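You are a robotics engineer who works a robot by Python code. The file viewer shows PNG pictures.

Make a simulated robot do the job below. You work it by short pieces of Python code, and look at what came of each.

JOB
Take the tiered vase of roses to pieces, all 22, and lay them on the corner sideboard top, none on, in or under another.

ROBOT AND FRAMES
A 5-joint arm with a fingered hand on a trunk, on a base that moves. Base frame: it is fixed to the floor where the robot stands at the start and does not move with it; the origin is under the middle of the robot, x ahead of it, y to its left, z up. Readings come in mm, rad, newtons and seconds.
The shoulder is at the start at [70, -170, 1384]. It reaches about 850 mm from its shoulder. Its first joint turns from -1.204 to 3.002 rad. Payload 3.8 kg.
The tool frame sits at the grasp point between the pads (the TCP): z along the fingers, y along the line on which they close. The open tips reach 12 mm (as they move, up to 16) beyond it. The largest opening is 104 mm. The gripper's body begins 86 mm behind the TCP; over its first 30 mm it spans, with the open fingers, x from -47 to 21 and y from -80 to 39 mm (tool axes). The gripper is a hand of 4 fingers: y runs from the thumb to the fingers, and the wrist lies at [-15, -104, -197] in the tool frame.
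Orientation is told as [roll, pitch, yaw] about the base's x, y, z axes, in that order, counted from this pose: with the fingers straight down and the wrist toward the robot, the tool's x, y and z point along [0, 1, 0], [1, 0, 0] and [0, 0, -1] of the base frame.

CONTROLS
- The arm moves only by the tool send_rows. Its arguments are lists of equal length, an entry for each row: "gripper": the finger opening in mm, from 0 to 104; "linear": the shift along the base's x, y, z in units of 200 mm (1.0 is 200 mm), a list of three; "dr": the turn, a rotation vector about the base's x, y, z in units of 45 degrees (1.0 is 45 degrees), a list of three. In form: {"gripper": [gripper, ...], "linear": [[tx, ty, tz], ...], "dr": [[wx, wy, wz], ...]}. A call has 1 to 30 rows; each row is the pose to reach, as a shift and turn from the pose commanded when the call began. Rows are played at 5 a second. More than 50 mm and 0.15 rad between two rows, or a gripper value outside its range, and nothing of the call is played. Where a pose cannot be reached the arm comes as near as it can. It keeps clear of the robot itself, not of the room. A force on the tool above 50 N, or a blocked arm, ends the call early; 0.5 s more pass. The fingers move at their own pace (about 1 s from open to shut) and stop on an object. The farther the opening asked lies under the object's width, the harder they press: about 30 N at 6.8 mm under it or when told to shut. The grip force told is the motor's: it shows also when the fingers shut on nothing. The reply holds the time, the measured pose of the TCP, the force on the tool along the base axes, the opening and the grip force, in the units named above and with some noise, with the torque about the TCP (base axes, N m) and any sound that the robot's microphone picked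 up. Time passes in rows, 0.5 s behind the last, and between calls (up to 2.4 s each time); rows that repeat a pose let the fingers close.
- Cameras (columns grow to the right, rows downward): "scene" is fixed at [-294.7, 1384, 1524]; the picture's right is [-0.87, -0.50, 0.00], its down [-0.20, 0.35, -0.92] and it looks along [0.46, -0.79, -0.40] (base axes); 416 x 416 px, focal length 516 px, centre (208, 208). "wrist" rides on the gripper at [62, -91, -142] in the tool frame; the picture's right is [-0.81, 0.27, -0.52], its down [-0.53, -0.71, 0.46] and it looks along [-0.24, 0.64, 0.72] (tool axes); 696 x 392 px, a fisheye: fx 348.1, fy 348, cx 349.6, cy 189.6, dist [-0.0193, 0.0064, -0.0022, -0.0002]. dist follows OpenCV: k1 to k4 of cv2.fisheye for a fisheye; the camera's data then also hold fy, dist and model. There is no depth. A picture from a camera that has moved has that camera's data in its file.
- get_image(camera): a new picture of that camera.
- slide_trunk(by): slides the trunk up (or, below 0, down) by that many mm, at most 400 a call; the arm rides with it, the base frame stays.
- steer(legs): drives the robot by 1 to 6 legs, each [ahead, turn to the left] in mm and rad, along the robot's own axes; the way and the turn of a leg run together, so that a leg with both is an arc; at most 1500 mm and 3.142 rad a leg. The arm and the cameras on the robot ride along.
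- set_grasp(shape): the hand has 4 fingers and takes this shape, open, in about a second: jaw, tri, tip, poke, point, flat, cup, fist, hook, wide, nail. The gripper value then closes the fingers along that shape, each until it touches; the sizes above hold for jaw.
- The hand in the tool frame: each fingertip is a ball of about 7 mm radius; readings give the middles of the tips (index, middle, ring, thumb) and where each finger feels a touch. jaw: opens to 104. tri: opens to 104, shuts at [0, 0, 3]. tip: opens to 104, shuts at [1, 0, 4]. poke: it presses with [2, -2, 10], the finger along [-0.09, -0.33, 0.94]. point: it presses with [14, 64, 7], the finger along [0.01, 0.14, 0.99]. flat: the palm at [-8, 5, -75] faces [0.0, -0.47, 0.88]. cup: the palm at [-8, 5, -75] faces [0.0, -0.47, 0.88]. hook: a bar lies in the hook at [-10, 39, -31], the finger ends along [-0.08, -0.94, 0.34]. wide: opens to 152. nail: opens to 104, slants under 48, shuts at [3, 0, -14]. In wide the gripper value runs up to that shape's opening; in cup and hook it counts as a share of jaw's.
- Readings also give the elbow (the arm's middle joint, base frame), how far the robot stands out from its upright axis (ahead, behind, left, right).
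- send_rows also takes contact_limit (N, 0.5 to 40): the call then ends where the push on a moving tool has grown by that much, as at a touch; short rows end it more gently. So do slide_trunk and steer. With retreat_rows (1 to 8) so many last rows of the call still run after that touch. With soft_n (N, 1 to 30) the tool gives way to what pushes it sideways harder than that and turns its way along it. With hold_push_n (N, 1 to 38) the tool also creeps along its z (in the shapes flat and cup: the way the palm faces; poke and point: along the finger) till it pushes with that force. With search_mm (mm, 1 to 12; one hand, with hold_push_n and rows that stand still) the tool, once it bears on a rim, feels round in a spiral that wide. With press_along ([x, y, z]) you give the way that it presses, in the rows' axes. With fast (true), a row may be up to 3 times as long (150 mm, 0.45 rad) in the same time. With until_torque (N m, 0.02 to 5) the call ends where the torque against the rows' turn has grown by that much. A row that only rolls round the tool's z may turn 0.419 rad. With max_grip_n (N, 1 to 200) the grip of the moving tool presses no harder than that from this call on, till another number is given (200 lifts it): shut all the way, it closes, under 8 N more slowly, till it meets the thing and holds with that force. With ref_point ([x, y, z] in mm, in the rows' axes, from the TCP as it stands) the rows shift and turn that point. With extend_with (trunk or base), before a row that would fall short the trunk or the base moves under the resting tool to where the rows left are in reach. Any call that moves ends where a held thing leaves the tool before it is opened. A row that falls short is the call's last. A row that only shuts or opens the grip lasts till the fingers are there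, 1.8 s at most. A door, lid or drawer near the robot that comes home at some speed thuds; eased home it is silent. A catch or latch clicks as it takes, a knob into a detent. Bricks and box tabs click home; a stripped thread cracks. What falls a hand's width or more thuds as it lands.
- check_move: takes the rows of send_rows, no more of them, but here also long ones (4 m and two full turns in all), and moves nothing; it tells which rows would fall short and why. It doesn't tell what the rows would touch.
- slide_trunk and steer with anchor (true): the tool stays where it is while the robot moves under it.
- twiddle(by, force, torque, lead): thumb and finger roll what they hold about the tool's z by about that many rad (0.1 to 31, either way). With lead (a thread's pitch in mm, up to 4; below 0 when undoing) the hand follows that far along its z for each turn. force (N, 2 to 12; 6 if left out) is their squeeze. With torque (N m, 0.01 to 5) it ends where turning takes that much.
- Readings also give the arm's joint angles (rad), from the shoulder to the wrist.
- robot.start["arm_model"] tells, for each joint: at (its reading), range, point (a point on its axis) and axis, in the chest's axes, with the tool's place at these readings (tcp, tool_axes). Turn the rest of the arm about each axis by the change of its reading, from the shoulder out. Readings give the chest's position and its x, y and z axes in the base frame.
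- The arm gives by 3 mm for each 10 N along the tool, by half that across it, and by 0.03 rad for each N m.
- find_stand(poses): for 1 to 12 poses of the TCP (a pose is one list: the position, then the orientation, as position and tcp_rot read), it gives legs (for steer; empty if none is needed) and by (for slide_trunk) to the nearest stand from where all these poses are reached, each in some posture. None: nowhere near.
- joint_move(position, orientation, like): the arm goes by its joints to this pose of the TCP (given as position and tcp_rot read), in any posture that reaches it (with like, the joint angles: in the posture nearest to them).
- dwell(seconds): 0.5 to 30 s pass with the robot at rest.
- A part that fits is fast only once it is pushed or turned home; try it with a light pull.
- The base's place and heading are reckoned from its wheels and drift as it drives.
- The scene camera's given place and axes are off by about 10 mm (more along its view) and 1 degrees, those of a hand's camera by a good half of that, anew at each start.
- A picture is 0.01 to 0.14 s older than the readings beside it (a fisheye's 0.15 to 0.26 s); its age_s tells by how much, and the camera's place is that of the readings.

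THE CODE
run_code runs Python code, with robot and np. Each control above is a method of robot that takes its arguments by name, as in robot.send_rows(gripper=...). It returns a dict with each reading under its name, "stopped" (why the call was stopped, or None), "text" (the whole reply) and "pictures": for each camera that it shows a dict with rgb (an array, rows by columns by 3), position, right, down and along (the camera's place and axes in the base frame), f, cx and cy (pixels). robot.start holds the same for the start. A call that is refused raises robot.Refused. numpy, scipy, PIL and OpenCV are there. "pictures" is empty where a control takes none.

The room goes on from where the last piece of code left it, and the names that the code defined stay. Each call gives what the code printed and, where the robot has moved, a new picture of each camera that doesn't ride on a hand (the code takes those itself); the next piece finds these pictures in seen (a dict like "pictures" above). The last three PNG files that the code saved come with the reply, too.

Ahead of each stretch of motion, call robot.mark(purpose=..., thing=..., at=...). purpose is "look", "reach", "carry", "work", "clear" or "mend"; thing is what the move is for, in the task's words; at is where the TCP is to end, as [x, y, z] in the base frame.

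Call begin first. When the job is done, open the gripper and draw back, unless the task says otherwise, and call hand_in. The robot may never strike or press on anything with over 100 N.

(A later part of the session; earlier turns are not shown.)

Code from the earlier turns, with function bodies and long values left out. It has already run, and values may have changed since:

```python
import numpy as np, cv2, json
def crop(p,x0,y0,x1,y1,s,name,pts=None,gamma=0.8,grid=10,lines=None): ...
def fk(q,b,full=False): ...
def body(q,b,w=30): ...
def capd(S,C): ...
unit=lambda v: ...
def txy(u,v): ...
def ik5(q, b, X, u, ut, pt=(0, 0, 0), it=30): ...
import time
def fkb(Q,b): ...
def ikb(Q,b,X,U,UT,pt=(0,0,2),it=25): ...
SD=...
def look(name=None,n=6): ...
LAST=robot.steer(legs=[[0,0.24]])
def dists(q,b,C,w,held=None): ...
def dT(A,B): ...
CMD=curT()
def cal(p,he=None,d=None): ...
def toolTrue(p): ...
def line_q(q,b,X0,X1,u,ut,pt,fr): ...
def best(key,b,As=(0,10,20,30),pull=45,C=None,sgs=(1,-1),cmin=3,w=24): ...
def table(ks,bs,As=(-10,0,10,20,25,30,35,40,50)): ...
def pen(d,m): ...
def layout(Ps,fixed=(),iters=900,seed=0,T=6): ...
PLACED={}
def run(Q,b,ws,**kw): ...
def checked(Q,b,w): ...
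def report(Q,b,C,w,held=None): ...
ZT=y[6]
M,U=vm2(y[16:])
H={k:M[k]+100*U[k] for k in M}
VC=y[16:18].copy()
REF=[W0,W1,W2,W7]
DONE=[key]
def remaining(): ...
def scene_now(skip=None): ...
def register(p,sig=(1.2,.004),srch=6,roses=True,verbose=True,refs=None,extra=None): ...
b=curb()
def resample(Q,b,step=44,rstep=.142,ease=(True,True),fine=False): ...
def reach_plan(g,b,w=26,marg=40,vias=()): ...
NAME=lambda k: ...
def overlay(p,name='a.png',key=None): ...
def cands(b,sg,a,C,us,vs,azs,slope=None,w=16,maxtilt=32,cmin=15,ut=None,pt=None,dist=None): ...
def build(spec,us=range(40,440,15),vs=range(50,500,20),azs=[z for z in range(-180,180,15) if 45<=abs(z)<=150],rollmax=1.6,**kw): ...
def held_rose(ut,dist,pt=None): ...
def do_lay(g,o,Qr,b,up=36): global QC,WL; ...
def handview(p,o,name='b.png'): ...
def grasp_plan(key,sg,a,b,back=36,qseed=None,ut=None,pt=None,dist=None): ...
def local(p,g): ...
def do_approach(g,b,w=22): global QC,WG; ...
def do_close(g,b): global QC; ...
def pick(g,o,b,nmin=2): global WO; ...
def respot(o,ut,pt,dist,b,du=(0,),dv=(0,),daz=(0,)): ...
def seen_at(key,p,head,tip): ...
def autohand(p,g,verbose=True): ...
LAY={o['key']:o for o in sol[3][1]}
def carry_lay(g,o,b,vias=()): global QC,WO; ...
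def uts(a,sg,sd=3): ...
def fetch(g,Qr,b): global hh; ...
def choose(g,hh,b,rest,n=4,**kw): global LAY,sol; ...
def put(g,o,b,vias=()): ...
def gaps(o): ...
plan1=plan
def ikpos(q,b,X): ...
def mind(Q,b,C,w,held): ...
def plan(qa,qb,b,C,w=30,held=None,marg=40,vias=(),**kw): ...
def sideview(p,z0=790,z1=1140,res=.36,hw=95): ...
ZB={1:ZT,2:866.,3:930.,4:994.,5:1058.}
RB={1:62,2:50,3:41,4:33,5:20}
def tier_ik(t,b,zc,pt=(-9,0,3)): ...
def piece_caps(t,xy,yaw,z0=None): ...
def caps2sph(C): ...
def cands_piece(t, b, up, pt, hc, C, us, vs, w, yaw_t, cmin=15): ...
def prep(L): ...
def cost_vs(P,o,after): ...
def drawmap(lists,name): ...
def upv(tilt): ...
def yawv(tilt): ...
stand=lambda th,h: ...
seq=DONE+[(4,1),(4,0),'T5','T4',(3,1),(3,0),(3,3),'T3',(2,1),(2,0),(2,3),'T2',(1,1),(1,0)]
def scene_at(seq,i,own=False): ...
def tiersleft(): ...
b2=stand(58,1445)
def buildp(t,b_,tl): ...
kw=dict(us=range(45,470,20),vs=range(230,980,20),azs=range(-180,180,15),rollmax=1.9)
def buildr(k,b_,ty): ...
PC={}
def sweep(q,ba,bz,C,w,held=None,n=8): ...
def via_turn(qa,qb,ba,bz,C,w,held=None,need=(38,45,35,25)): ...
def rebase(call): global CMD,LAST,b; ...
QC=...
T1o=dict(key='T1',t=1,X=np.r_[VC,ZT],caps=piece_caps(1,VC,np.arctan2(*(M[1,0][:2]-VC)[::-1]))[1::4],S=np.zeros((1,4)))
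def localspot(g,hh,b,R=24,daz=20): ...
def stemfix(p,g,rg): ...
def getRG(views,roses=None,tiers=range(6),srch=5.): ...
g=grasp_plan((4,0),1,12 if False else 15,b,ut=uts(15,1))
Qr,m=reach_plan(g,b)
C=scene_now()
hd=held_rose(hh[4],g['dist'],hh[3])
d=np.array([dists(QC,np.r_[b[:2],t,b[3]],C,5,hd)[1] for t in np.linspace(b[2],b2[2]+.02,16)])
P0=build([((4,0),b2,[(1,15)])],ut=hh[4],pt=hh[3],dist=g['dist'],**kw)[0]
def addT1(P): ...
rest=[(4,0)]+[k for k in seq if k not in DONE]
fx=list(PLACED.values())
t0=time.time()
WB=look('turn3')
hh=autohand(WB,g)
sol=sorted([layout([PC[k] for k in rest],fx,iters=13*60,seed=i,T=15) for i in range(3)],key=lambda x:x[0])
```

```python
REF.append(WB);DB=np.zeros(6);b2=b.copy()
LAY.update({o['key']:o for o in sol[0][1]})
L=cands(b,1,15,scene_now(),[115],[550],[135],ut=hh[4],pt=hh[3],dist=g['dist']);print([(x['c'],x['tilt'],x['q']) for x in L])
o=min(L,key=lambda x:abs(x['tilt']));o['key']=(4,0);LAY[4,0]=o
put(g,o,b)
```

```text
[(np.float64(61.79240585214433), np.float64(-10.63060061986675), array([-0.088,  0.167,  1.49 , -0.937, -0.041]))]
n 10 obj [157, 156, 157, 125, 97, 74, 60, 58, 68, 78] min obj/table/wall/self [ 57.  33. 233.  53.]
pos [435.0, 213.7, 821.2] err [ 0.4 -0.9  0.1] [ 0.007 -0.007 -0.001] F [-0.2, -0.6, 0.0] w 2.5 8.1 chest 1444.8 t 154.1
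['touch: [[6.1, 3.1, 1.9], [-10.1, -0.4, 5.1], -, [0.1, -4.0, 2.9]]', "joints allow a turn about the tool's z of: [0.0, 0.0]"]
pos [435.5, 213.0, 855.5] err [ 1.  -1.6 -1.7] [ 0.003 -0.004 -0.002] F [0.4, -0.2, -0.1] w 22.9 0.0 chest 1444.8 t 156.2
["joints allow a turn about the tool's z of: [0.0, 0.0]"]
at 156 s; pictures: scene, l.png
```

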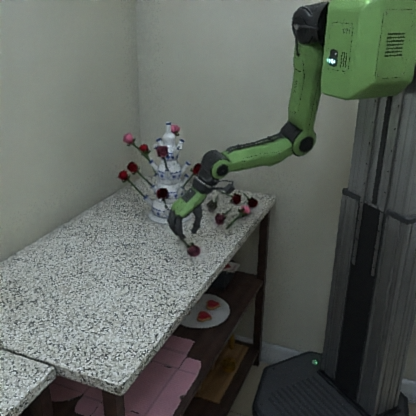

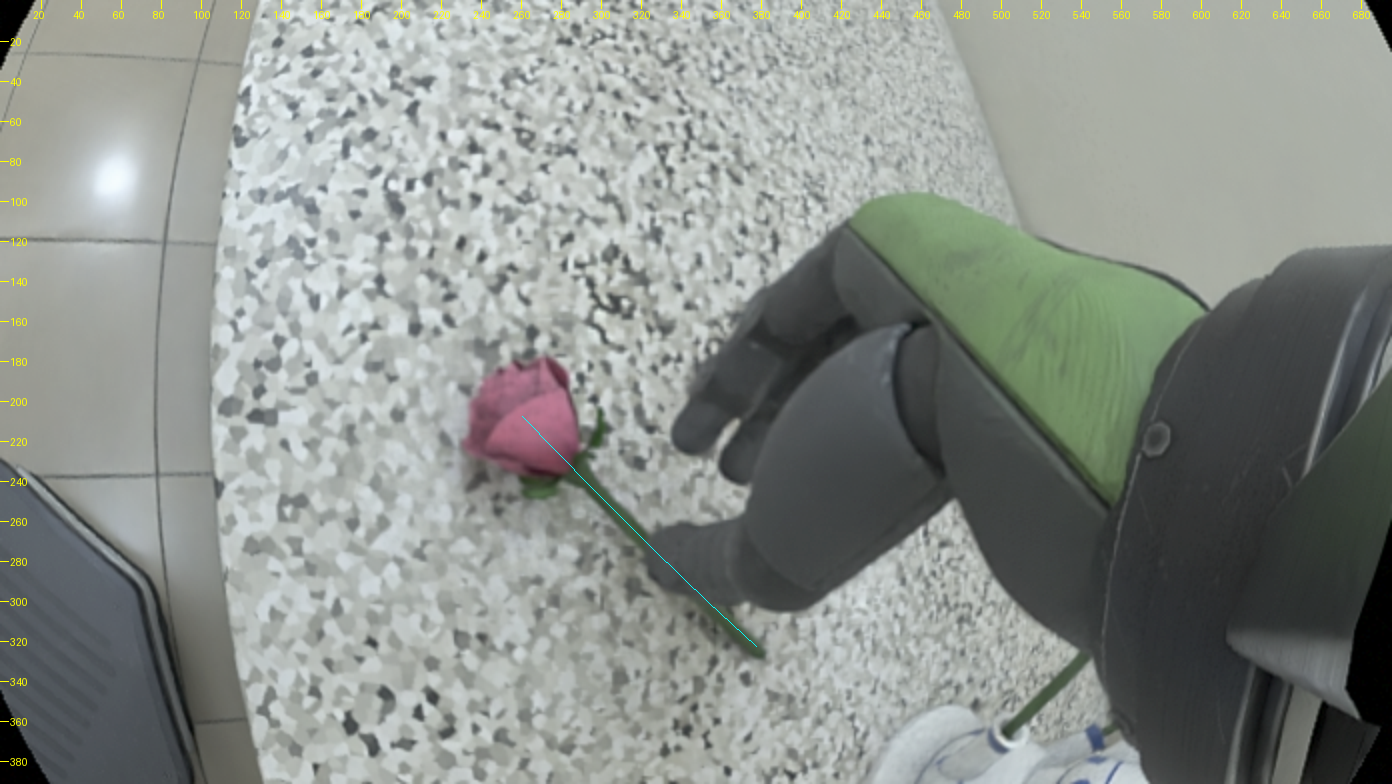

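```python
register(WL,roses=False);REF.append(WL)
def vase_caps(tiers,roses):
    C=[]
    for t in tiers:
        if t==0:
            for a in np.arange(0,6.28,.3):C.append([*VC,ZT+5,VC[0]+66*np.cos(a),VC[1]+66*np.sin(a),ZT+5,8])
        elif t==5:C+=[[*VC,1122,*VC,1090,9],[*VC,1080,*VC,1062,20]]
        else:
            z=ZB[t]+(2 if t==1 else 0);rt={1:48,2:38,3:29,4:21}[t]
            for a in np.arange(0,6.28,.785 if t>2 else .524):
                e=np.array([np.cos(a),np.sin(a)]);C.append([*(VC+(RB[t]-17)*e),z+24,*(VC+(rt-13)*e),z+50,17])
            for k in range(4):C.append([*(M[t,k]-5*U[t,k]),*(M[t,k]-45*U[t,k]),8.5])
    for k in roses:C+=[[*M[k],*H[k],3],[*H[k],*(H[k]-4*U[k]),21]]
    return np.array(C,float)
def scene_wo(t): return np.vstack([vase_caps([x for x in tiersleft() if x!=t],remaining())]+[o['caps'] for o in PLACED.values()])
C=scene_wo(5);Z=np.array([0,0,1.])
for tx in(-20,0,20,35):
    for ty in(0,10,20):
        up=unit([np.tan(np.radians(tx)),np.tan(np.radians(ty)),-1]);Q,e=ikb(SD,b,np.r_[VC,1078],Z,up,(-3,0,2));got=[]
        for q in Q[e<.3]:
            if not any(np.abs(q-x).max()<.05 for x in got):
                got.append(q);T,S,nf=body(q,b,56);print(tx,ty,q,'yaw',np.degrees(np.arctan2(T[1,1],T[0,1])).round(),dists(q,b,C,56)[1].round(),'neck',capd(body(q,b,40)[1],np.array([[*VC,1122,*VC,1100,9]])).min().round(),ik5(q,b,np.r_[VC,1125],Z,up,(-3,0,2))[1].round(1))
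```

```text
reg d [ 2.2 -4.3  0. ] [ 0.    -0.001 -0.004] table 380 0.13 {}
-20 10 [-0.095  0.876  1.953 -1.892  1.187] yaw -11.0 [  6. 262. 126. 195.] neck 14.0 52.2
-20 10 [-0.951  1.689  1.176  1.145  0.396] yaw 141.0 [ 12. 262. 110. 246.] neck 14.0 0.0
-20 20 [-1.031  1.792  2.145 -1.376  2.129] yaw 22.0 [  9. 257. 137. 242.] neck 10.0 0.0
-20 20 [-0.814  1.519  1.165  1.141  0.54 ] yaw 128.0 [  9. 257.  76. 247.] neck 10.0 0.0
0 10 [-0.942  1.709  1.185  1.061  0.922] yaw 116.0 [ 15. 263. 115. 246.] neck 15.0 0.0
0 20 [-0.642  1.302  2.139 -1.451  1.971] yaw -4.0 [  5. 257.  54. 240.] neck 10.0 0.0
0 20 [-0.803  1.526  1.168  1.073  0.974] yaw 106.0 [  9. 257.  78. 248.] neck 10.0 0.0
20 0 [-0.974  1.753  1.181  0.961  1.536] yaw 87.0 [  6. 262. 126. 244.] neck 12.0 0.0
20 10 [-0.857  1.599  1.182  0.97   1.479] yaw 83.0 [  8. 264.  91. 248.] neck 14.0 0.0
20 20 [-0.749  1.459  1.147  1.024  1.402] yaw 81.0 [  5. 259.  68. 246.] neck 10.0 0.0
20 20 [-1.027  1.709  2.148 -1.421  2.887] yaw -20.0 [  5. 259. 115. 246.] neck 10.0 0.0
35 0 [-0.851  1.57   1.175  0.91   1.92 ] yaw 61.0 [ 10. 256.  85. 248.] neck 13.0 0.0
35 10 [-0.769  1.47   1.152  0.954  1.799] yaw 62.0 [ 10. 261.  69. 247.] neck 13.0 0.0
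35 10 [-0.788  1.392  2.148 -1.428  2.902] yaw -39.0 [ 14. 261.  56. 244.] neck 13.0 9.7
35 20 [-0.686  1.371  1.111  1.02   1.685] yaw 63.0 [  7. 261.  59. 243.] neck 10.0 0.0
at 156 s; pictures: none, as the robot has not moved
```

```python
def piece_held(t,up,pt,hc,yaw_t):
    e1=unit(yaw_t-up*(yaw_t@up));Rm=np.array([e1,np.cross(up,e1),up]);Cp=piece_caps(t,np.zeros(2),0,0.)
    if t<5:Cp=np.delete(Cp,np.s_[1::4],0)
    S=caps2sph(Cp);return np.c_[(S[:,:3]-[0,0,hc])@Rm+pt,S[:,3]]
def try_carry(t,b_,q,up,pt,zc,uv,w,verbose=True):
    hc=zc-ZB[t];C=scene_wo(t);ql=line_q(q,b_,np.r_[VC,zc],np.r_[VC,zc+35],Z,up,pt,[.3,.6,1])[-1];T=fk(q,b_)
    yt=T[:3,:3].T@unit(np.r_[M[min(t,4),0][:2]-VC,0]);L=cands_piece(t,b_,up,pt,hc,C,uv[0]+np.arange(-40,41,20),uv[1]+np.arange(-40,41,20),w,yt)
    if not L:print('   no spot');return
    o=min(L,key=lambda x:np.abs(x['q']-ql).sum()*40+np.abs(x['g'][:2]-uv).sum());qu=line_q(o['q'],b_,o['X'],o['X']+[0,0,35],Z,up,pt,[.5,1])[-1]
    hd=piece_held(t,up,pt,hc,yt);Q=plan1(ql,qu,b_,C,w,hd,35,tilt=(up,250),it=25);R=fkb(Q,b_)[0];Qr=resample(Q,b_)
    print('   spot',o['g'].round(),o['q'],'rows',len(Qr),'max tilt %.0f'%np.degrees(np.arccos((R@up)[:,2].min())),'min',mind(Q,b_,C,w,hd).min(0).round());return o,Q
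for bb in((58.2,1445),(58.2,1487),(50,1487)):
    b_=stand(*bb)
    for t,uv in((4,(200,780)),(3,(300,670)),(2,(380,540))):
        for x in tier_ik(t,b_,ZB[t]+52):
            if abs(x[1])>31:continue
            T=fk(x[2],b_);up=T[2,:3].copy();print(bb,t,x[0],x[1],x[2],'lift',ik5(x[2],b_,np.r_[VC,ZB[t]+87],Z,up,(-9,0,3))[1].round(1),dists(x[2],b_,np.array([[0,0,0,0,0,0,1.]]),70)[1][1:].round())
```

```text
(58.2, 1445) 4 116 2 [-1.061  1.814  1.252  0.889  0.968] lift 64.0 [236. 143. 241.]
(58.2, 1445) 3 71 -19 [-0.846  1.398  1.748 -0.295  1.023] lift 8.0 [168.  55. 244.]
(58.2, 1445) 3 -19 -19 [ 0.006  0.705  1.606 -1.728  1.191] lift 23.8 [168. 170. 168.]
(58.2, 1445) 3 -19 28 [-0.703  1.163  1.845 -0.857  2.437] lift 0.0 [167.  38. 229.]
(58.2, 1445) 2 -64 9 [ 0.001  0.628  1.431 -1.651  2.105] lift 13.1 [108. 181. 154.]
(58.2, 1445) 2 -64 -11 [ 0.261  0.59   1.091 -1.782  1.778] lift 12.9 [106. 204. 147.]
(58.2, 1445) 2 26 -21 [-0.289  0.74   1.635 -1.043  0.765] lift 0.0 [104. 106. 174.]
(58.2, 1487) 4 116 -17 [-0.963  1.586  1.436  0.525  0.604] lift 0.0 [232.  87. 248.]
(58.2, 1487) 4 -64 28 [-0.238  0.801  1.86  -1.7    2.471] lift 18.5 [231. 110. 184.]
(58.2, 1487) 4 26 -30 [-0.282  0.848  1.88  -1.386  0.728] lift 0.0 [229.  97. 191.]
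(58.2, 1487) 3 -109 19 [ 0.236  0.571  1.199 -1.961  2.745] lift 0.3 [169. 210. 144.]
(58.2, 1487) 3 -19 -13 [-0.048  0.678  1.541 -1.549  1.285] lift 9.6 [170. 163. 163.]
(58.2, 1487) 3 -19 26 [-0.549  0.946  1.716 -0.825  2.162] lift 0.0 [167.  50. 205.]
(58.2, 1487) 2 26 -17 [-0.258  0.678  1.481 -0.875  0.754] lift 0.0 [105. 120. 164.]
(50, 1487) 4 26 -24 [-0.093  0.668  1.848 -1.346  0.489] lift 0.0 [231. 108. 162.]
(50, 1487) 3 -109 -5 [ 0.631  0.476  0.684 -1.915  2.347] lift 27.5 [172. 148. 134.]
(50, 1487) 3 -109 -10 [ 0.741  0.482  0.471 -1.85   2.275] lift 22.2 [170. 136. 140.]
(50, 1487) 3 -19 3 [-0.057  0.609  1.633 -1.323  1.341] lift 0.0 [172. 126. 151.]
(50, 1487) 2 26 -15 [-0.089  0.537  1.441 -0.878  0.505] lift 0.0 [105. 134. 137.]
at 156 s; pictures: none, as the robot has not moved
```

```python
C=scene_wo(5);res_=[]
for zc,w in((1080,40),(1111,14)):
  for tx in(-60,-45,-30,-15,15,30,45,60):
    for ty in(-10,0,10,20):
        up=unit([np.sin(np.radians(tx)),np.tan(np.radians(ty)),-np.cos(np.radians(tx))]);pt=(-3,0,2);Q,e=ikb(SD,b,np.r_[VC,zc],Z,up,pt);got=[]
        for q in Q[e<.3]:
            if any(np.abs(q-x).max()<.05 for x in got) or q[1]>1.35:continue
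            got.append(q);T=fk(q,b);le=ik5(q,b,np.r_[VC,zc+35],Z,up,pt)[1]
            if le>.3:continue
            own=np.array([[*VC,1122,*VC,1100,9]]) if zc<1100 else np.array([[*VC,1080,*VC,1062,20]])
            L=cands_piece(5,b,up,pt,zc-1058,scene_now(),range(100,400,40),range(560,900,40),w+14,np.array([0,1,.01]),cmin=14)
            print(zc,tx,ty,q,'yaw %.0f'%np.degrees(np.arctan2(T[1,1],T[0,1])),dists(q,b,C,w+16)[1].round(),'own',capd(body(q,b,w)[1],own).min().round(),'spots',len(L))
```

```text
1080 -60 10 [-0.691  1.296  1.097  1.282 -0.213] yaw 151 [  8. 254.  50. 239.] own 9.0 spots 1
1080 -60 20 [-0.596  1.201  1.032  1.35  -0.072] yaw 146 [  7. 238.  50. 233.] own 3.0 spots 0
1080 -45 -10 [-0.108  0.855  1.972 -1.761  0.341] yaw 28 [  7. 258. 127. 192.] own 13.0 spots 0
1080 -45 20 [-0.697  1.338  1.104  1.26   0.13 ] yaw 142 [  8. 257.  54. 242.] own 6.0 spots 0
1080 -30 10 [-0.38   1.065  2.099 -1.557  1.029] yaw 21 [ 15. 263.  71. 219.] own 13.0 spots 22
1080 45 10 [-0.676  1.35   1.098  1.006  1.918] yaw 53 [ 14. 261.  57. 242.] own 12.0 spots 18
1080 45 20 [-0.582  1.25   1.032  1.1    1.773] yaw 54 [  9. 261.  54. 236.] own 8.0 spots 12
1080 60 -10 [-0.707  1.346  1.109  0.942  2.413] yaw 37 [ -3. 245.  55. 242.] own 11.0 spots 0
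1080 60 0 [-0.627  1.268  1.06   1.011  2.239] yaw 39 [  4. 250.  52. 237.] own 14.0 spots 0
1080 60 10 [-0.543  1.189  0.994  1.099  2.078] yaw 41 [  4. 257.  54. 232.] own 11.0 spots 0
1080 60 20 [-0.455  1.112  0.912  1.204  1.929] yaw 42 [ -2. 261.  61. 224.] own 7.0 spots 1
1111 -60 20 [-0.605  1.279  1.01   1.459 -0.045] yaw 152 [ 34. 269.  55. 238.] own -1.0 spots 18
1111 -45 0 [-0.288  1.036  2.139 -1.664  0.577] yaw 33 [ 37. 295.  83. 216.] own 1.0 spots 33
1111 -15 20 [-0.383  1.131  2.167 -1.713  1.474] yaw 0 [ 36. 294.  69. 226.] own 1.0 spots 32
1111 45 20 [-0.592  1.327  1.013  1.204  1.798] yaw 60 [ 38. 294.  60. 241.] own 4.0 spots 23
1111 60 0 [-0.641  1.348  1.035  1.123  2.258] yaw 45 [ 25. 281.  59. 242.] own -5.0 spots 23
1111 60 10 [-0.556  1.266  0.984  1.193  2.108] yaw 47 [ 30. 285.  57. 237.] own -2.0 spots 20
1111 60 20 [-0.468  1.186  0.916  1.28   1.968] yaw 47 [ 23. 290.  61. 231.] own 2.0 spots 15
at 156 s; pictures: none, as the robot has not moved
```

```python
import itertools
def feas(key,gone,b_,tiers=(0,1,2,3,4,5),As=(0,5,10,15,20,30,40)):
    C=np.vstack([vase_caps(tiers,[k for k in remaining() if k!=key and k not in gone])]+[o['caps'] for o in PLACED.values()])
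    return [(x[0],x[1],x[2],x[3],round(x[4][1],1)) for x in best(key,b_,As=As,C=C,cmin=10)][:4]
for gone in([],[(3,1)],[(3,1),(2,1)],[(3,1),(2,1),(1,1)],[(3,1),(2,1),(1,1),(3,0)],[(3,1),(2,1),(1,1),(3,0),(2,0)]):
    print('gone',gone)
    for k in remaining():
        if k not in gone:print('   ',k,feas(k,gone,b))
```

```text
gone []
    (3, 1) [(26, -1, 40, 0, np.float64(0.7)), (19, 1, 30, 12, np.float64(2.0))]
    (3, 0) [(19, -1, 40, 2, np.float64(0.6))]
    (3, 3) [(16, 1, 0, 11, np.float64(1.0))]
    (2, 1) [(26, -1, 0, 12, np.float64(0.6)), (14, -1, 5, 13, np.float64(0.7)), (14, -1, 15, 19, np.float64(0.8))]
    (2, 0) []
    (2, 3) []
    (1, 1) []
    (1, 0) []
gone [(3, 1)]
    (3, 0) [(19, -1, 40, 2, np.float64(0.6))]
    (3, 3) [(16, 1, 0, 11, np.float64(1.0))]
    (2, 1) [(26, -1, 0, 12, np.float64(0.6)), (14, -1, 5, 13, np.float64(0.7)), (14, -1, 15, 19, np.float64(0.8))]
    (2, 0) [(26, -1, 40, 1, np.float64(0.5))]
    (2, 3) []
    (1, 1) []
    (1, 0) []
gone [(3, 1), (2, 1)]
    (3, 0) [(19, -1, 40, 2, np.float64(0.6))]
    (3, 3) [(16, 1, 0, 11, np.float64(1.0))]
    (2, 0) [(26, -1, 40, 1, np.float64(0.5))]
    (2, 3) []
    (1, 1) [(24, -1, 0, 1, np.float64(0.5)), (26, -1, 5, 1, np.float64(0.5)), (26, -1, 10, 0, np.float64(0.5)), (25, -1, 15, 0, np.float64(0.5))]
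    (1, 0) []
gone [(3, 1), (2, 1), (1, 1)]
    (3, 0) [(19, -1, 40, 2, np.float64(0.6))]
    (3, 3) [(16, 1, 0, 11, np.float64(1.0))]
    (2, 0) [(20, -1, 20, 1, np.float64(0.6)), (15, -1, 15, 1, np.float64(0.6)), (24, -1, 30, 0, np.float64(0.5)), (11, -1, 10, 1, np.float64(0.6))]
    (2, 3) []
    (1, 0) []
gone [(3, 1), (2, 1), (1, 1), (3, 0)]
    (3, 3) [(16, 1, 0, 11, np.float64(1.0))]
    (2, 0) [(20, -1, 20, 1, np.float64(0.6)), (15, -1, 15, 1, np.float64(0.6)), (24, -1, 30, 0, np.float64(0.5)), (11, -1, 10, 1, np.float64(0.6))]
    (2, 3) [(12, -1, 30, 2, np.float64(0.7))]
    (1, 0) []
gone [(3, 1), (2, 1), (1, 1), (3, 0), (2, 0)]
    (3, 3) [(16, 1, 0, 11, np.float64(1.0))]
    (2, 3) [(12, -1, 30, 2, np.float64(0.7))]
    (1, 0) [(15, -1, 30, 0, np.float64(0.5))]
at 156 s; pictures: none, as the robot has not moved
```

```python
print(feas((1,1),[(2,1)],b),feas((2,0),[(2,1),(1,1)],b))
seq=DONE+[(2,1),(1,1),'T5','T4',(3,1),(3,0),(3,3),'T3',(2,0),(2,3),'T2',(1,0)]
for bb in((42,1445),(42,1487),(45,1487),(48,1487)):
    b_=stand(*bb);print(bb,[(t,x[0],x[1],ik5(x[2],b_,np.r_[VC,ZB[t]+87],Z,fk(x[2],b_)[2,:3],(-9,0,3))[1].round(1)) for t in(4,3,2) for x in tier_ik(t,b_,ZB[t]+52) if abs(x[1])<28])
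table([(3,1),(3,0),(3,3),(2,0),(2,3),(1,0)],[(42,1445),(42,1487),(45,1487),(48,1487)],As=(0,5,10,15,20,30))
b3=stand(45,1487);PC={}
PC[2,1]=buildr((2,1),b,[(-1,5)]);PC[1,1]=buildr((1,1),b,[(-1,5)])
for k in[(3,1),(3,0),(3,3),(2,0),(2,3),(1,0)]:PC[k]=buildr(k,b3,[(1,10)] if k!=(3,3) else [(-1,5)])
for t,tl in((5,-20),(4,-20),(3,11),(2,-14)):PC['T%d'%t]=buildp(t,b3,tl)
for P in PC.values():addT1(P)
for t in(2,3,4,5):
    P=PC['T%d'%t];P['base']=P['base']+.15*np.maximum(RB[t]+110-np.array([o['g'][0] for o in P['L']]),0)
rest=[k for k in seq if k not in DONE];fx=list(PLACED.values())
sol=sorted([layout([PC[k] for k in rest],fx,iters=12*60,seed=i,T=18) for i in range(6)],key=lambda x:x[0]);print([round(x[0],1) for x in sol])
drawmap([(round(x[0]),x[1]+fx) for x in sol[:3]]+[(t,PC[t]['L']) for t in('T4','T3','T2')],'m.png')
```

```text
[(24, -1, 0, 1, np.float64(0.5)), (26, -1, 5, 1, np.float64(0.5)), (26, -1, 10, 0, np.float64(0.5)), (25, -1, 15, 0, np.float64(0.5))] []
(42, 1445) [(4, 26, -21, np.float64(0.0)), (3, -19, 11, np.float64(0.0)), (2, 26, -15, np.float64(0.0))]
(42, 1487) [(4, 26, -19, np.float64(0.0)), (3, -19, 17, np.float64(0.0)), (2, 26, -13, np.float64(0.0))]
(45, 1487) [(4, 26, -21, np.float64(0.0)), (3, -19, 13, np.float64(0.0)), (2, 26, -14, np.float64(0.0))]
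(48, 1487) [(4, 26, -23, np.float64(0.0)), (3, -19, 7, np.float64(0.0)), (2, 26, -15, np.float64(0.0))]
           31              30              33              20              23              10             
(42, 1445) 28+0   27-0   |28+0   12-0   |19+5   26-0   |28+0   27-0   |28+0   27-0   |28+0   27-0   
(42, 1487) 28+0   27-0   |26+0   13-0   |23+10  27-0   |28+0   27-0   |28+0   27-0   |28+0   27-0   
(45, 1487) 28+0   27-0   |27+0   13-0   |12+15  19-10  |28+0   27-0   |28+0   27-0   |28+0   27-0   
(48, 1487) 28+0   27-0   |28+0   12-0   |  .    25-15  |28+0   27-0   |28+0   27-0   |28+0   27-0   
(2, 1) 844;(1, 1) 1010;(3, 1) 512;(3, 0) 512;(3, 3) 509;(2, 0) 520;(2, 3) 520;(1, 0) 529;5 165;4 111;3 119;2 94;[np.float64(344.6), np.float64(409.2), np.float64(421.0), np.float64(422.7), np.float64(431.5), np.float64(445.2)]
at 156 s; pictures: m.png
```

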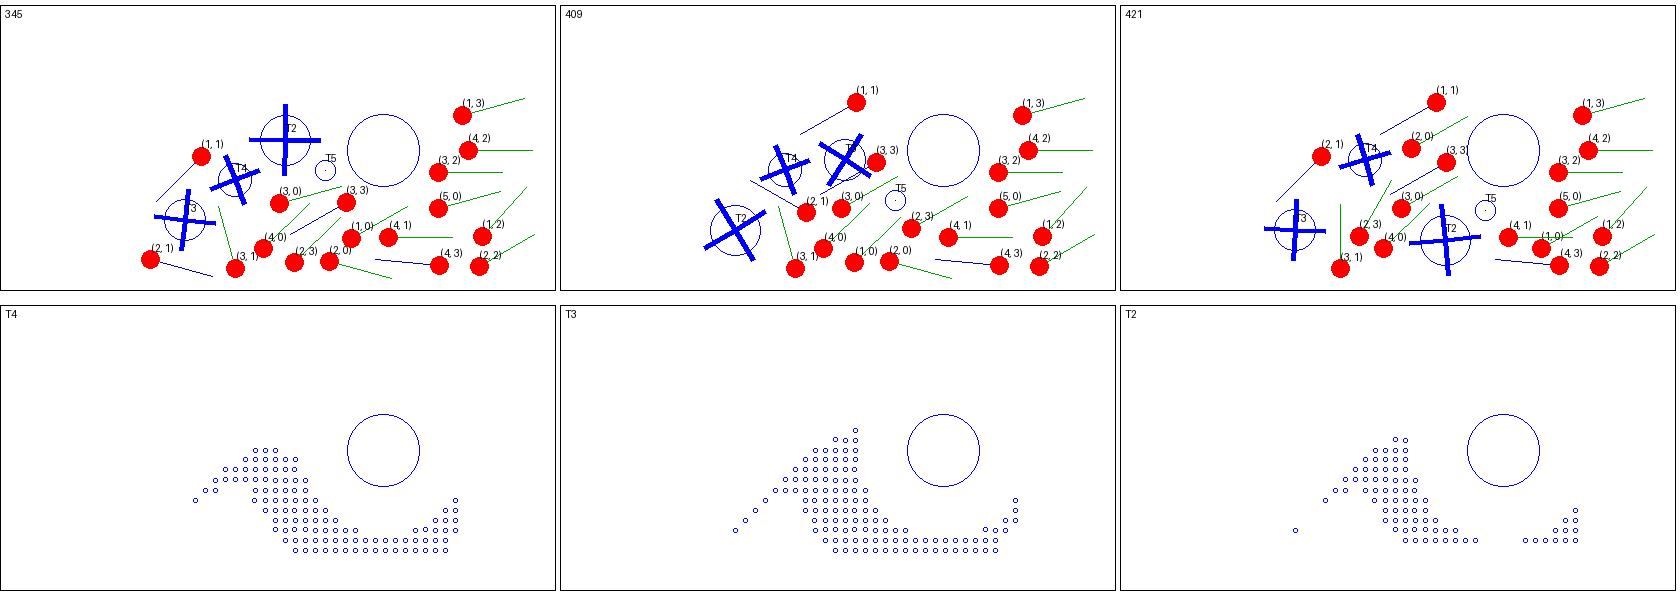

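```python
b3=stand(43,1445);b4=stand(58,1445)
for k in[(3,1),(3,0),(3,3)]:PC[k]=buildr(k,b3,[(1,10)] if k!=(3,3) else [(-1,5)])
for k in[(2,0),(2,3),(1,0)]:PC[k]=buildr(k,b4,[(1,10)])
for t,tl,b_ in((5,-15,b3),(4,-21,b3),(3,10,b4),(2,-21,b4)):PC['T%d'%t]=buildp(t,b_,tl)
for P in PC.values():addT1(P)
for t in(2,3,4,5):
    P=PC['T%d'%t];P['base']=P['base']+.15*np.maximum(RB[t]+110-np.array([o['g'][0] for o in P['L']]),0)
sol=sorted([layout([PC[k] for k in rest],fx,iters=12*70,seed=i,T=18) for i in range(9)],key=lambda x:x[0]);print([round(x[0],1) for x in sol])
drawmap([(round(x[0]),x[1]+fx) for x in sol[:6]],'m.png')
```

```text
(3, 1) 541;(3, 0) 541;(3, 3) 528;(2, 0) 1159;(2, 3) 1159;(1, 0) 1206;5 157;4 103;3 227;2 204;[np.float64(48.3), np.float64(49.7), np.float64(56.7), np.float64(57.0), np.float64(57.4), np.float64(59.1), np.float64(67.6), np.float64(71.7), np.float64(74.7)]
at 156 s; pictures: m.png
```

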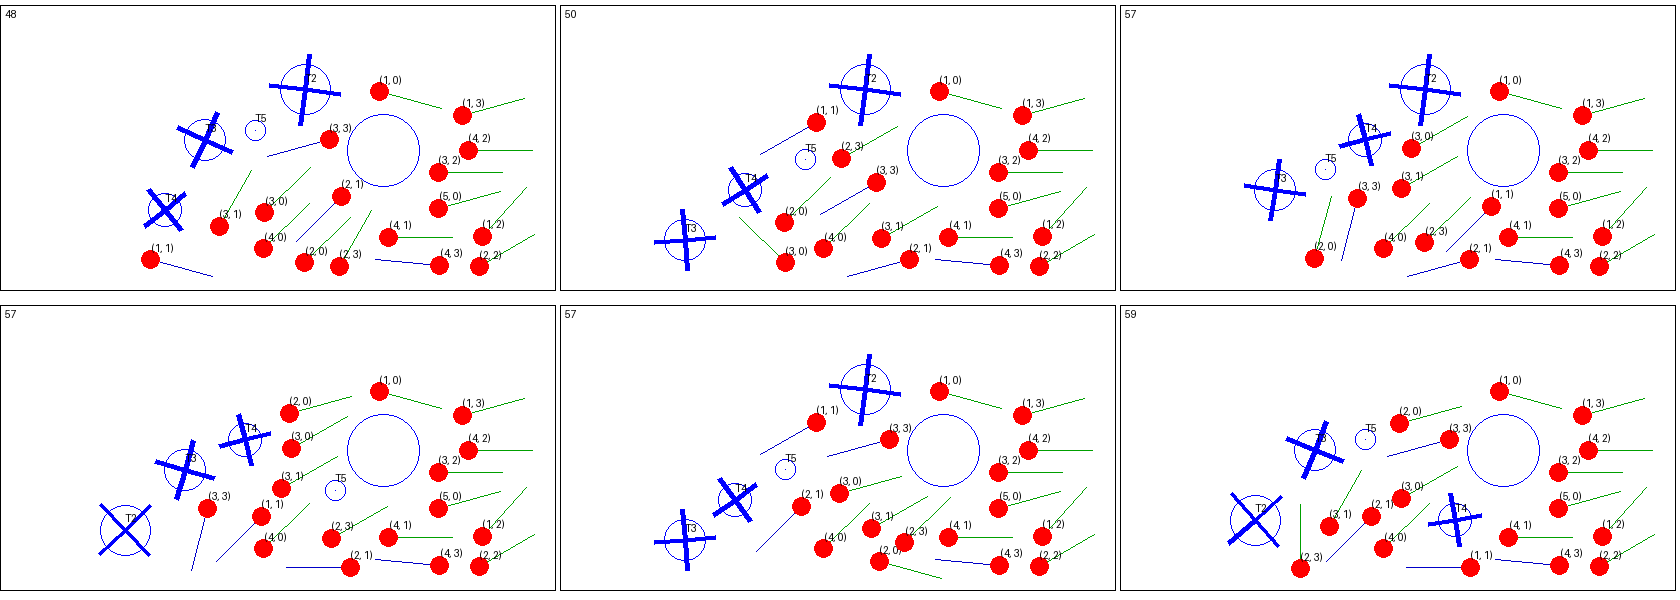

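```python
for k in[(2,1),(1,1)]:
    L=[o for o in PC[k]['L'] if o['g'][1]>=630 and o['g'][0]<200];PC[k]=prep(L);print(len(L))
sol=sorted([layout([PC[k] for k in rest],fx,iters=12*70,seed=i,T=15) for i in range(9)],key=lambda x:x[0]);print([round(x[0],1) for x in sol])
drawmap([(round(x[0]),x[1]+fx) for x in sol[:6]],'m.png')
for o in sol[0][1]:print(o['key'],o['sg'],o['g'].round(),'c %.0f drop %.0f tilt %.0f'%(o['c'],o['drop'],o['tilt']),o['q'])
for a in(0,5):g=grasp_plan((2,1),-1,a,b,ut=uts(a,-1))
```

```text
117
117
[np.float64(50.0), np.float64(56.5), np.float64(61.9), np.float64(66.4), np.float64(69.6), np.float64(77.6), np.float64(91.9), np.float64(105.3), np.float64(134.4)]
(2, 1) -1 [125. 630. -45.] c 49 drop 5 tilt 10 [-0.065  0.107  1.345 -0.46   0.143]
(1, 1) -1 [105. 710. -15.] c 54 drop 8 tilt -32 [ 0.683 -0.027  0.42  -1.01  -0.356]
T5 1 [220. 460.  94.] c 31 drop 0 tilt 0 [ 0.036  0.175  1.385 -0.751 -0.142]
T4 1 [300. 620. 112.] c 39 drop 0 tilt 0 [ 0.611  0.013  0.516 -0.398 -0.552]
(3, 1) 1 [265. 510. 120.] c 48 drop 4 tilt 2 [ 0.29   0.147  0.957 -0.577  0.085]
(3, 0) 1 [ 85. 770. 165.] c 27 drop 4 tilt -6 [ 0.667 -0.285  0.29  -0.471 -0.603]
(3, 3) -1 [145. 450. -60.] c 47 drop 5 tilt 18 [-0.239  0.174  1.414 -0.226  0.202]
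T3 1 [240. 760.  82.] c 46 drop 0 tilt 0 [ 0.671  0.087  0.423 -0.433  0.396]
(2, 0) 1 [ 85. 390. 150.] c 72 drop 4 tilt 22 [-0.629  0.461  1.416  0.249  0.346]
(2, 3) 1 [ 65. 490. 120.] c 69 drop 4 tilt -17 [-0.233  0.204  1.644 -1.113  0.376]
T2 1 [400. 500.  90.] c 42 drop 0 tilt 0 [ 0.573  0.426  0.389 -0.355 -0.02 ]
(1, 0) 1 [385. 310.  75.] c 18 drop 4 tilt -1 [ 0.423  0.613  0.314 -0.482  0.934]
(2, 1) grasp (26, -1, 0, 12) e 0.00 0.01 [-0.547  0.623  1.168  0.926 -1.815] clear [ 25.  88.  67. 154.] pre [-0.588  0.596  1.126  1.    -1.85 ] 24 0 z [0.63 0.7  0.33]
(2, 1) grasp (14, -1, 5, 13) e 0.00 0.00 [-0.621  0.685  1.295  0.773 -1.735] clear [ 24.  95.  48. 165.] pre [-0.634  0.644  1.204  0.877 -1.774] 24 0.25 z [0.65 0.73 0.22]
at 156 s; pictures: m.png
```

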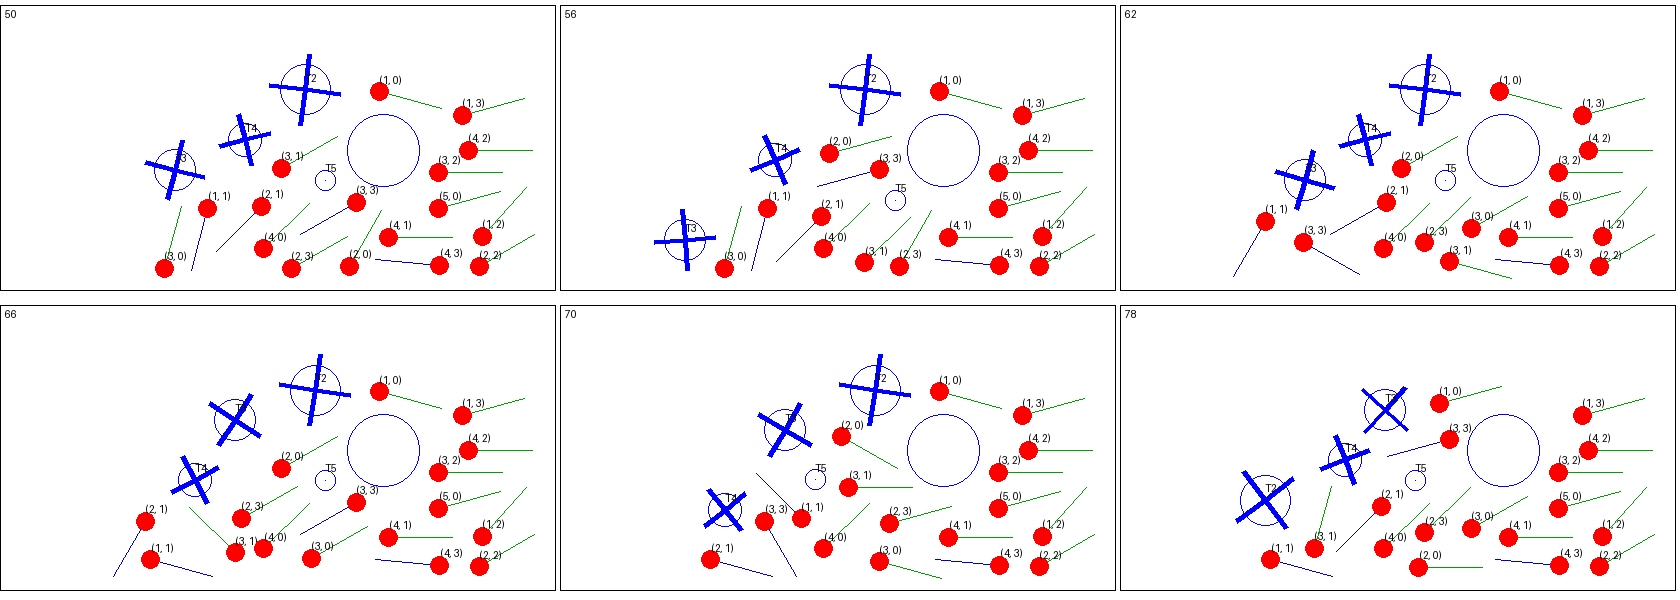

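```python
seq=DONE+['T5','T4',(3,1),(3,0),(3,3),'T3',(2,1),(2,0),(2,3),'T2',(1,1),(1,0)]
bs=[(th,h) for th in(64,68,72,76) for h in(1400,1445,1487)]
table([(2,1),(2,0),(2,3),(1,1),(1,0)],bs,As=(0,5,10,15,20))
for bb in bs:
    b_=stand(*bb);print(bb,[(x[0],x[1],x[2][1].round(1),ik5(x[2],b_,np.r_[VC,ZB[2]+75],Z,fk(x[2],b_)[2,:3],(-9,0,3))[1].round(1)) for x in tier_ik(2,b_,ZB[2]+40) if abs(x[1])<28])
```

```text
21              20              23              11              10             
(64, 1400)   .      .    |28+0     .    |27+5   26-5   |28+0   27-0   |28+0   27-0   
(64, 1445) 28+0   27-0   |28+0     .    |28+0   27-0   |28+0   27-0   |28+0   27-0   
(64, 1487) 28+0   27-0   |28+0     .    |27+5   27-0   |28+0   27-0   |28+0   27-0   
(68, 1400)   .      .    |26+0   27-0   |28+10  25-15  |28+0   27-0   |28+0   27-0   
(68, 1445) 28+0     .    |28+0   14-0   |28+0   27-0   |28+0   27-0   |28+0   27-0   
(68, 1487) 28+0   27-0   |28+0    7-0   |28+0   26-5   |28+0   27-0   |28+0   27-0   
(72, 1400)   .      .    |21+0   27-0   |28+10    .    |28+0   27-0   |27+5   27-0   
(72, 1445) 28+0     .    |28+0   27-0   |28+10  27-0   |28+0   27-0   |27+5   26-5   
(72, 1487) 28+0   27-0   |28+0   17-0   |28+0   27-0   |28+0   27-0   |28+0   27-0   
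(76, 1400)   .      .    |17+0   27-0   |28+10    .    |28+0   27-0   |27+5   27-0   
(76, 1445)   .      .    |24+0   27-0   |28+10    .    |28+0   27-0   |27+5   27-0   
(76, 1487) 28+0   27-0   |28+0   27-0   |28+0   27-0   |28+0   27-0   |28+0   26-5   
(64, 1400) [(26, 5, np.float64(1.4), np.float64(49.5))]
(64, 1445) [(-64, 22, np.float64(0.7), np.float64(0.0)), (-64, -26, np.float64(0.6), np.float64(0.0)), (26, -22, np.float64(0.8), np.float64(24.4))]
(64, 1487) [(-64, 14, np.float64(0.6), np.float64(38.9)), (-64, -19, np.float64(0.6), np.float64(0.0)), (26, -17, np.float64(0.8), np.float64(8.8))]
(68, 1400) [(116, -19, np.float64(1.3), np.float64(0.0)), (26, -6, np.float64(1.4), np.float64(90.9))]
(68, 1445) [(-64, 27, np.float64(0.8), np.float64(0.0)), (26, -23, np.float64(0.9), np.float64(0.0)), (26, 9, np.float64(1.1), np.float64(0.0))]
(68, 1487) [(-64, 21, np.float64(0.7), np.float64(0.0)), (-64, -23, np.float64(0.6), np.float64(477.1)), (26, -17, np.float64(0.8), np.float64(0.0))]
(72, 1400) [(116, -12, np.float64(1.3), np.float64(12.1))]
(72, 1445) [(26, -24, np.float64(0.9), np.float64(0.0)), (26, -4, np.float64(1.1), np.float64(2.5))]
(72, 1487) [(-64, 25, np.float64(0.7), np.float64(0.0)), (26, -16, np.float64(0.9), np.float64(0.0)), (26, 12, np.float64(1.0), np.float64(0.0)), (26, 23, np.float64(0.9), np.float64(0.0))]
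(76, 1400) [(116, -7, np.float64(1.3), np.float64(37.3))]
(76, 1445) [(116, -24, np.float64(1.1), np.float64(0.0)), (26, -13, np.float64(1.1), np.float64(78.2)), (26, -26, np.float64(1.0), np.float64(0.0))]
(76, 1487) []
at 156 s; pictures: none, as the robot has not moved
```

```python
b4=stand(68,1445);C=scene_wo(5)
for tx in(-30,-20,-10,0,10,20):
    for ty in(0,10,15):
        up=unit([np.sin(np.radians(tx)),np.tan(np.radians(ty)),-np.cos(np.radians(tx))]);pt=(-3,0,2);Q,e=ikb(SD,b3,np.r_[VC,1080],Z,up,pt);got=[]
        for q in Q[e<.3]:
            if any(np.abs(q-x).max()<.05 for x in got) or q[1]>1.1:continue
            got.append(q);T=fk(q,b3);le=ik5(q,b3,np.r_[VC,1140],Z,up,pt)[1]
            print(tx,ty,q,'yaw %.0f'%np.degrees(np.arctan2(T[1,1],T[0,1])),dists(q,b3,C,56)[1].round(),'own',capd(body(q,b3,40)[1],np.array([[*VC,1122,*VC,1100,9]])).min().round(),le.round(1))
kw['vs']=range(330,1080,20)
for k in[(2,1),(2,0),(2,3),(1,1),(1,0)]:PC[k]=buildr(k,b4,[(1,10)])
for t,tl,b_ in((3,10,b4),(2,-21,b4)):PC['T%d'%t]=buildp(t,b_,tl)
for P in PC.values():addT1(P)
for t in(2,3):
    P=PC['T%d'%t];P['base']=P['base']+.15*np.maximum(RB[t]+110-np.array([o['g'][0] for o in P['L']]),0)
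rest=[k for k in seq if k not in DONE]
sol=sorted([layout([PC[k] for k in rest],fx,iters=12*70,seed=i,T=15) for i in range(6)],key=lambda x:x[0]);print([round(x[0],1) for x in sol])
drawmap([(round(x[0]),x[1]+fx) for x in sol[:6]],'m.png')
for o in sol[0][1]:print(o['key'],o['sg'],o['g'].round(),'c %.0f drop %.0f tilt %.0f'%(o['c'],o['drop'],o['tilt']),o['q'])
```

```text
-30 0 [ 0.069  0.577  2.003 -1.484  0.09 ] yaw 36 [ 13. 266. 118. 145.] own 14.0 0.0
-30 10 [-0.105  0.688  2.07  -1.202  0.236] yaw 42 [ 14. 263.  66. 165.] own 13.0 0.0
-30 15 [-0.216  0.786  2.078 -0.995  0.338] yaw 48 [ 12. 260.  31. 182.] own 11.0 0.0
-20 0 [ 0.156  0.561  1.942 -1.635  0.376] yaw 17 [ 17. 267. 136. 142.] own 13.0 0.0
-20 10 [-0.022  0.65   2.044 -1.368  0.448] yaw 26 [ 15. 264.  87. 158.] own 13.0 0.0
-20 15 [-0.126  0.723  2.071 -1.189  0.512] yaw 32 [ 12. 261.  56. 171.] own 12.0 0.0
-10 0 [ 0.202  0.562  1.901 -1.741  0.722] yaw -2 [ 11. 268. 143. 142.] own 12.0 0.0
-10 10 [ 0.02   0.64   2.025 -1.468  0.703] yaw 11 [ 14. 264.  95. 157.] own 14.0 0.0
-10 15 [-0.084  0.705  2.061 -1.294  0.733] yaw 17 [ 13. 261.  66. 168.] own 12.0 0.0
0 0 [ 0.201  0.572  1.901 -1.796  1.078] yaw -20 [ 12. 269. 141. 144.] own 12.0 12.1
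0 10 [ 0.018  0.651  2.024 -1.506  0.976] yaw -3 [  9. 265.  93. 159.] own 15.0 0.0
0 15 [-0.085  0.715  2.061 -1.327  0.978] yaw 5 [ 10. 262.  63. 170.] own 13.0 0.0
10 0 [ 0.152  0.59   1.941 -1.782  1.385] yaw -33 [ 12. 268. 128. 147.] own 11.0 11.1
10 10 [-0.026  0.68   2.042 -1.476  1.242] yaw -13 [  8. 265.  80. 164.] own 14.0 0.0
10 15 [-0.131  0.753  2.069 -1.284  1.229] yaw -4 [  8. 262.  49. 176.] own 12.0 0.0
20 0 [ 0.062  0.625  2.002 -1.688  1.628] yaw -39 [ 14. 264. 106. 154.] own 12.0 0.0
20 10 [-0.113  0.736  2.066 -1.364  1.493] yaw -19 [  9. 266.  55. 173.] own 13.0 0.0
20 15 [-0.224  0.833  2.072 -1.14   1.485] yaw -9 [  7. 263.  23. 189.] own 12.0 0.0
(2, 1) 1131;(2, 0) 1136;(2, 3) 1136;(1, 1) 1441;(1, 0) 1453;3 251;2 259;[np.float64(29.9), np.float64(31.0), np.float64(39.8), np.float64(40.1), np.float64(44.5), np.float64(49.6)]
T5 1 [220. 460.  94.] c 31 drop 0 tilt 0 [ 0.036  0.175  1.385 -0.751 -0.142]
T4 1 [280. 660. 117.] c 42 drop 0 tilt 0 [ 0.676 -0.043  0.388 -0.336 -0.618]
(3, 1) 1 [ 85. 770. 165.] c 27 drop 4 tilt -6 [ 0.667 -0.285  0.29  -0.471 -0.603]
(3, 0) 1 [265. 510. 120.] c 48 drop 4 tilt 2 [ 0.29   0.147  0.957 -0.577  0.085]
(3, 3) -1 [105. 710. -15.] c 41 drop 5 tilt -18 [ 0.729 -0.214  0.258 -0.715 -0.535]
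T3 1 [240. 800.  81.] c 46 drop 0 tilt 0 [ 0.671  0.202  0.389 -0.42   0.542]
(2, 1) 1 [ 85. 410. 150.] c 84 drop 4 tilt 4 [-0.722  0.563  1.616 -0.202  0.522]
(2, 0) 1 [ 85. 650. 150.] c 64 drop 4 tilt 11 [-0.196  0.179  1.449 -0.423  0.124]
(2, 3) 1 [345. 530.  90.] c 26 drop 4 tilt -6 [ 0.423  0.511  0.528 -0.702  0.866]
T2 1 [100. 900. 143.] c 42 drop 0 tilt 0 [ 0.643 -0.053  0.453 -0.368 -0.632]
(1, 1) 1 [105. 470. 135.] c 92 drop 4 tilt -2 [-0.512  0.465  1.654 -0.606  0.587]
(1, 0) 1 [405. 430. 105.] c 38 drop 4 tilt 10 [ 0.292  0.636  0.348 -0.113  0.775]
at 156 s; pictures: m.png
```

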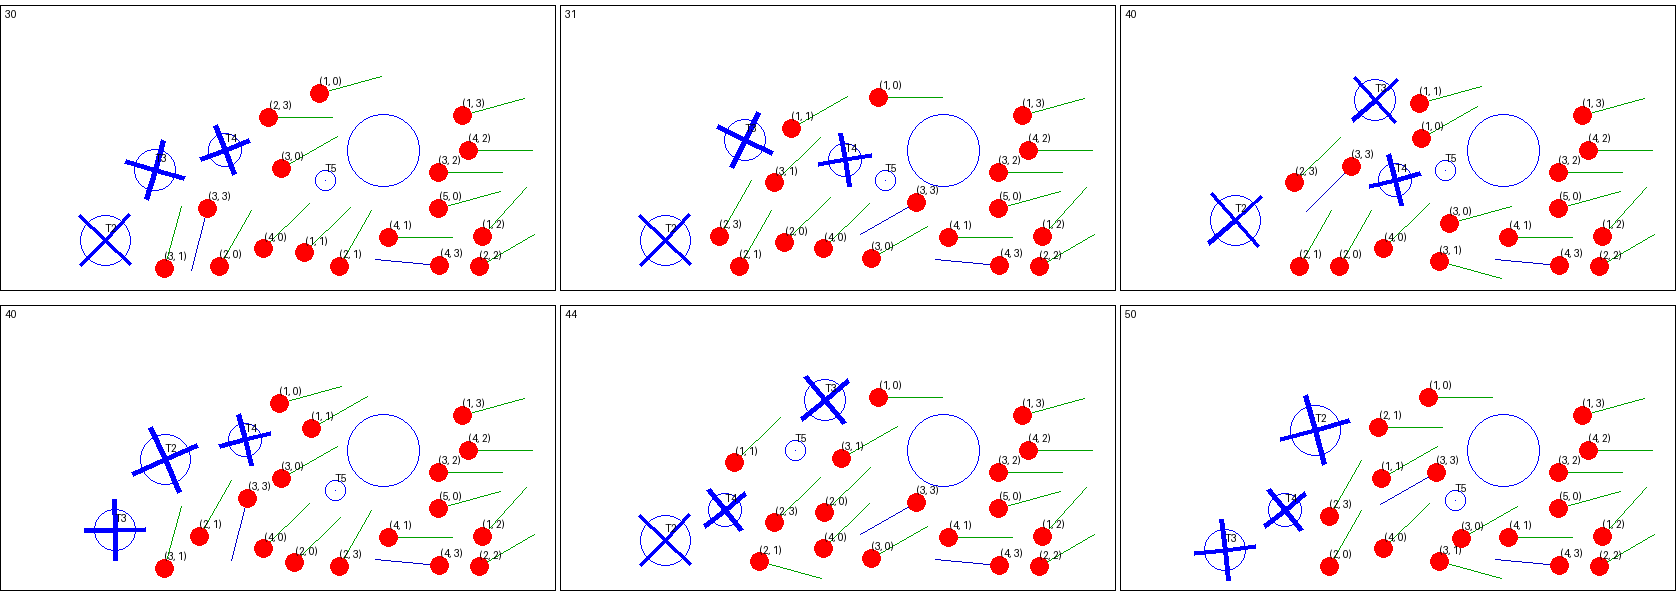

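```python
LAY.update({o['key']:o for o in sol[0][1]})
up=unit([np.sin(np.radians(-18)),np.tan(np.radians(5)),-np.cos(np.radians(-18))]);pt5=np.array([-3,0,2.]);zc=1080.
qg,e=ik5([0.07,0.6,2.0,-1.5,.4],b3,np.r_[VC,zc],Z,up,pt5);qp=line_q(qg,b3,np.r_[VC,zc],np.r_[VC,zc+62],Z,up,pt5,[.3,.6,1])[-1];print(qg,qp,fk(qg,b3)[:3,1])
C=scene_now();qv=via_turn(QC,qp,b,b3,C,60,need=(42,45,35,25))
Q=plan(QC,qv,b,C,w=60);Qr=resample(Q,b);m=report(Qr,b,C,40)
Q2=plan(qv,qp,b3,C,w=60);m2=report(resample(Q2,b3),b3,C,60)
```

```text
[ 0.083  0.596  1.992 -1.537  0.46 ] [ 0.22   0.613  2.069 -1.784  0.465] [0.947 0.308 0.087]
via [ 0.176  0.519  2.051 -1.354  0.4  ] [ 42. 300. 143. 134.] [ 590.  277. 1144.] [ 641.  113. 1145.]
n 10 obj [43, 63, 55, 63, 73, 77, 76, 85, 97, 103] min obj/table/wall/self [ 43.  57. 230.  69.]
n 5 obj [50, 43, 38, 28, 24] min obj/table/wall/self [ 24. 304. 133. 136.]
at 156 s; pictures: none, as the robot has not moved
```

```python
NAME=lambda k:('white top rose' if k==(5,0) else '%s rose of tier %d'%('pink' if k[0]>2 else 'red',k[0])) if not isinstance(k,str) else ('vase finial' if k=='T5' else 'vase tier '+k[1])
robot.mark(purpose='reach',thing=NAME('T5'),at=[*VC.round().tolist(),1080])
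def circ(r,z,c=None):
    c=VC if c is None else c;a=np.linspace(0,2*np.pi,33);return np.c_[c[0]+r*np.cos(a),c[1]+r*np.sin(a),np.full(33,z)]
if checked(Qr,b,40):
    run(Qr,b,np.interp(range(len(Qr)),[1,8],[24,58]));QC=Qr[-1]
    rebase(lambda:robot.steer(legs=[[0,float(np.radians(43)-b[2])]]))
    WB=look('turn4');register(WB,sig=(4,.01),srch=10);print(dT(toolTrue(WB),CMD));overlay(WB,'d.png')
    qg,e=ik5(qg,b,np.r_[VC,zc],Z,up,pt5);qp=line_q(qg,b,np.r_[VC,zc],np.r_[VC,zc+62],Z,up,pt5,[.3,.6,1])[-1]
    Q2=plan(QC,qp,b,C,w=60);Qr=resample(Q2,b,fine=True);m2=report(Qr,b,C,60)
    if m2[0]>18 and np.abs(dT(toolTrue(WB),CMD)[0]).max()<8 and checked(Qr,b,58):
        run(Qr,b,58);QC=Qr[-1];WP=look('preT5');register(WP);print(dT(toolTrue(WP),CMD))
        crop(cal(WP),0,0,696,392,2,'a.png',gamma=.7,grid=20,lines=[circ(9,1129.5),circ(20,1080),circ(21,1058)],pts={'%d%d'%k:M[k] for k in M if k[0]>2})
```

```text
pos [589.3, 274.6, 1143.2] err [-0.4 -2.  -1.3] [ 0.001 -0.001 -0.005] F [0.4, -0.4, 0.1] w 56.9 0.1 chest 1444.8 t 158.7
["joints allow a turn about the tool's z of: [0.0, 0.0]"]
None [   0.6      0.8      0.749 1444.3  ] 42.9 [0.8, -0.2, 0.75] cmd vs read (array([-0.9, -3.8, -1.4]), array([ 0.001,  0.001, -0.   ])) 160.2
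reg d [-0.1 -5.2  0.1] [ 0.002 -0.002 -0.007] table 530 0.1 {'31': (12, -0.5, 0.3), '20': (14, 0.2, 0.7), '11': (13, 0.1, -0.1), '10': (14, -0.4, 0.0)}
(array([-1. , -8.4, -0.8]), array([ 0.002, -0.003, -0.01 ]))
n 6 obj [49, 42, 38, 29, 24, 24] min obj/table/wall/self [ 24. 303. 133. 136.]
at 160 s; pictures: scene, d.png
```

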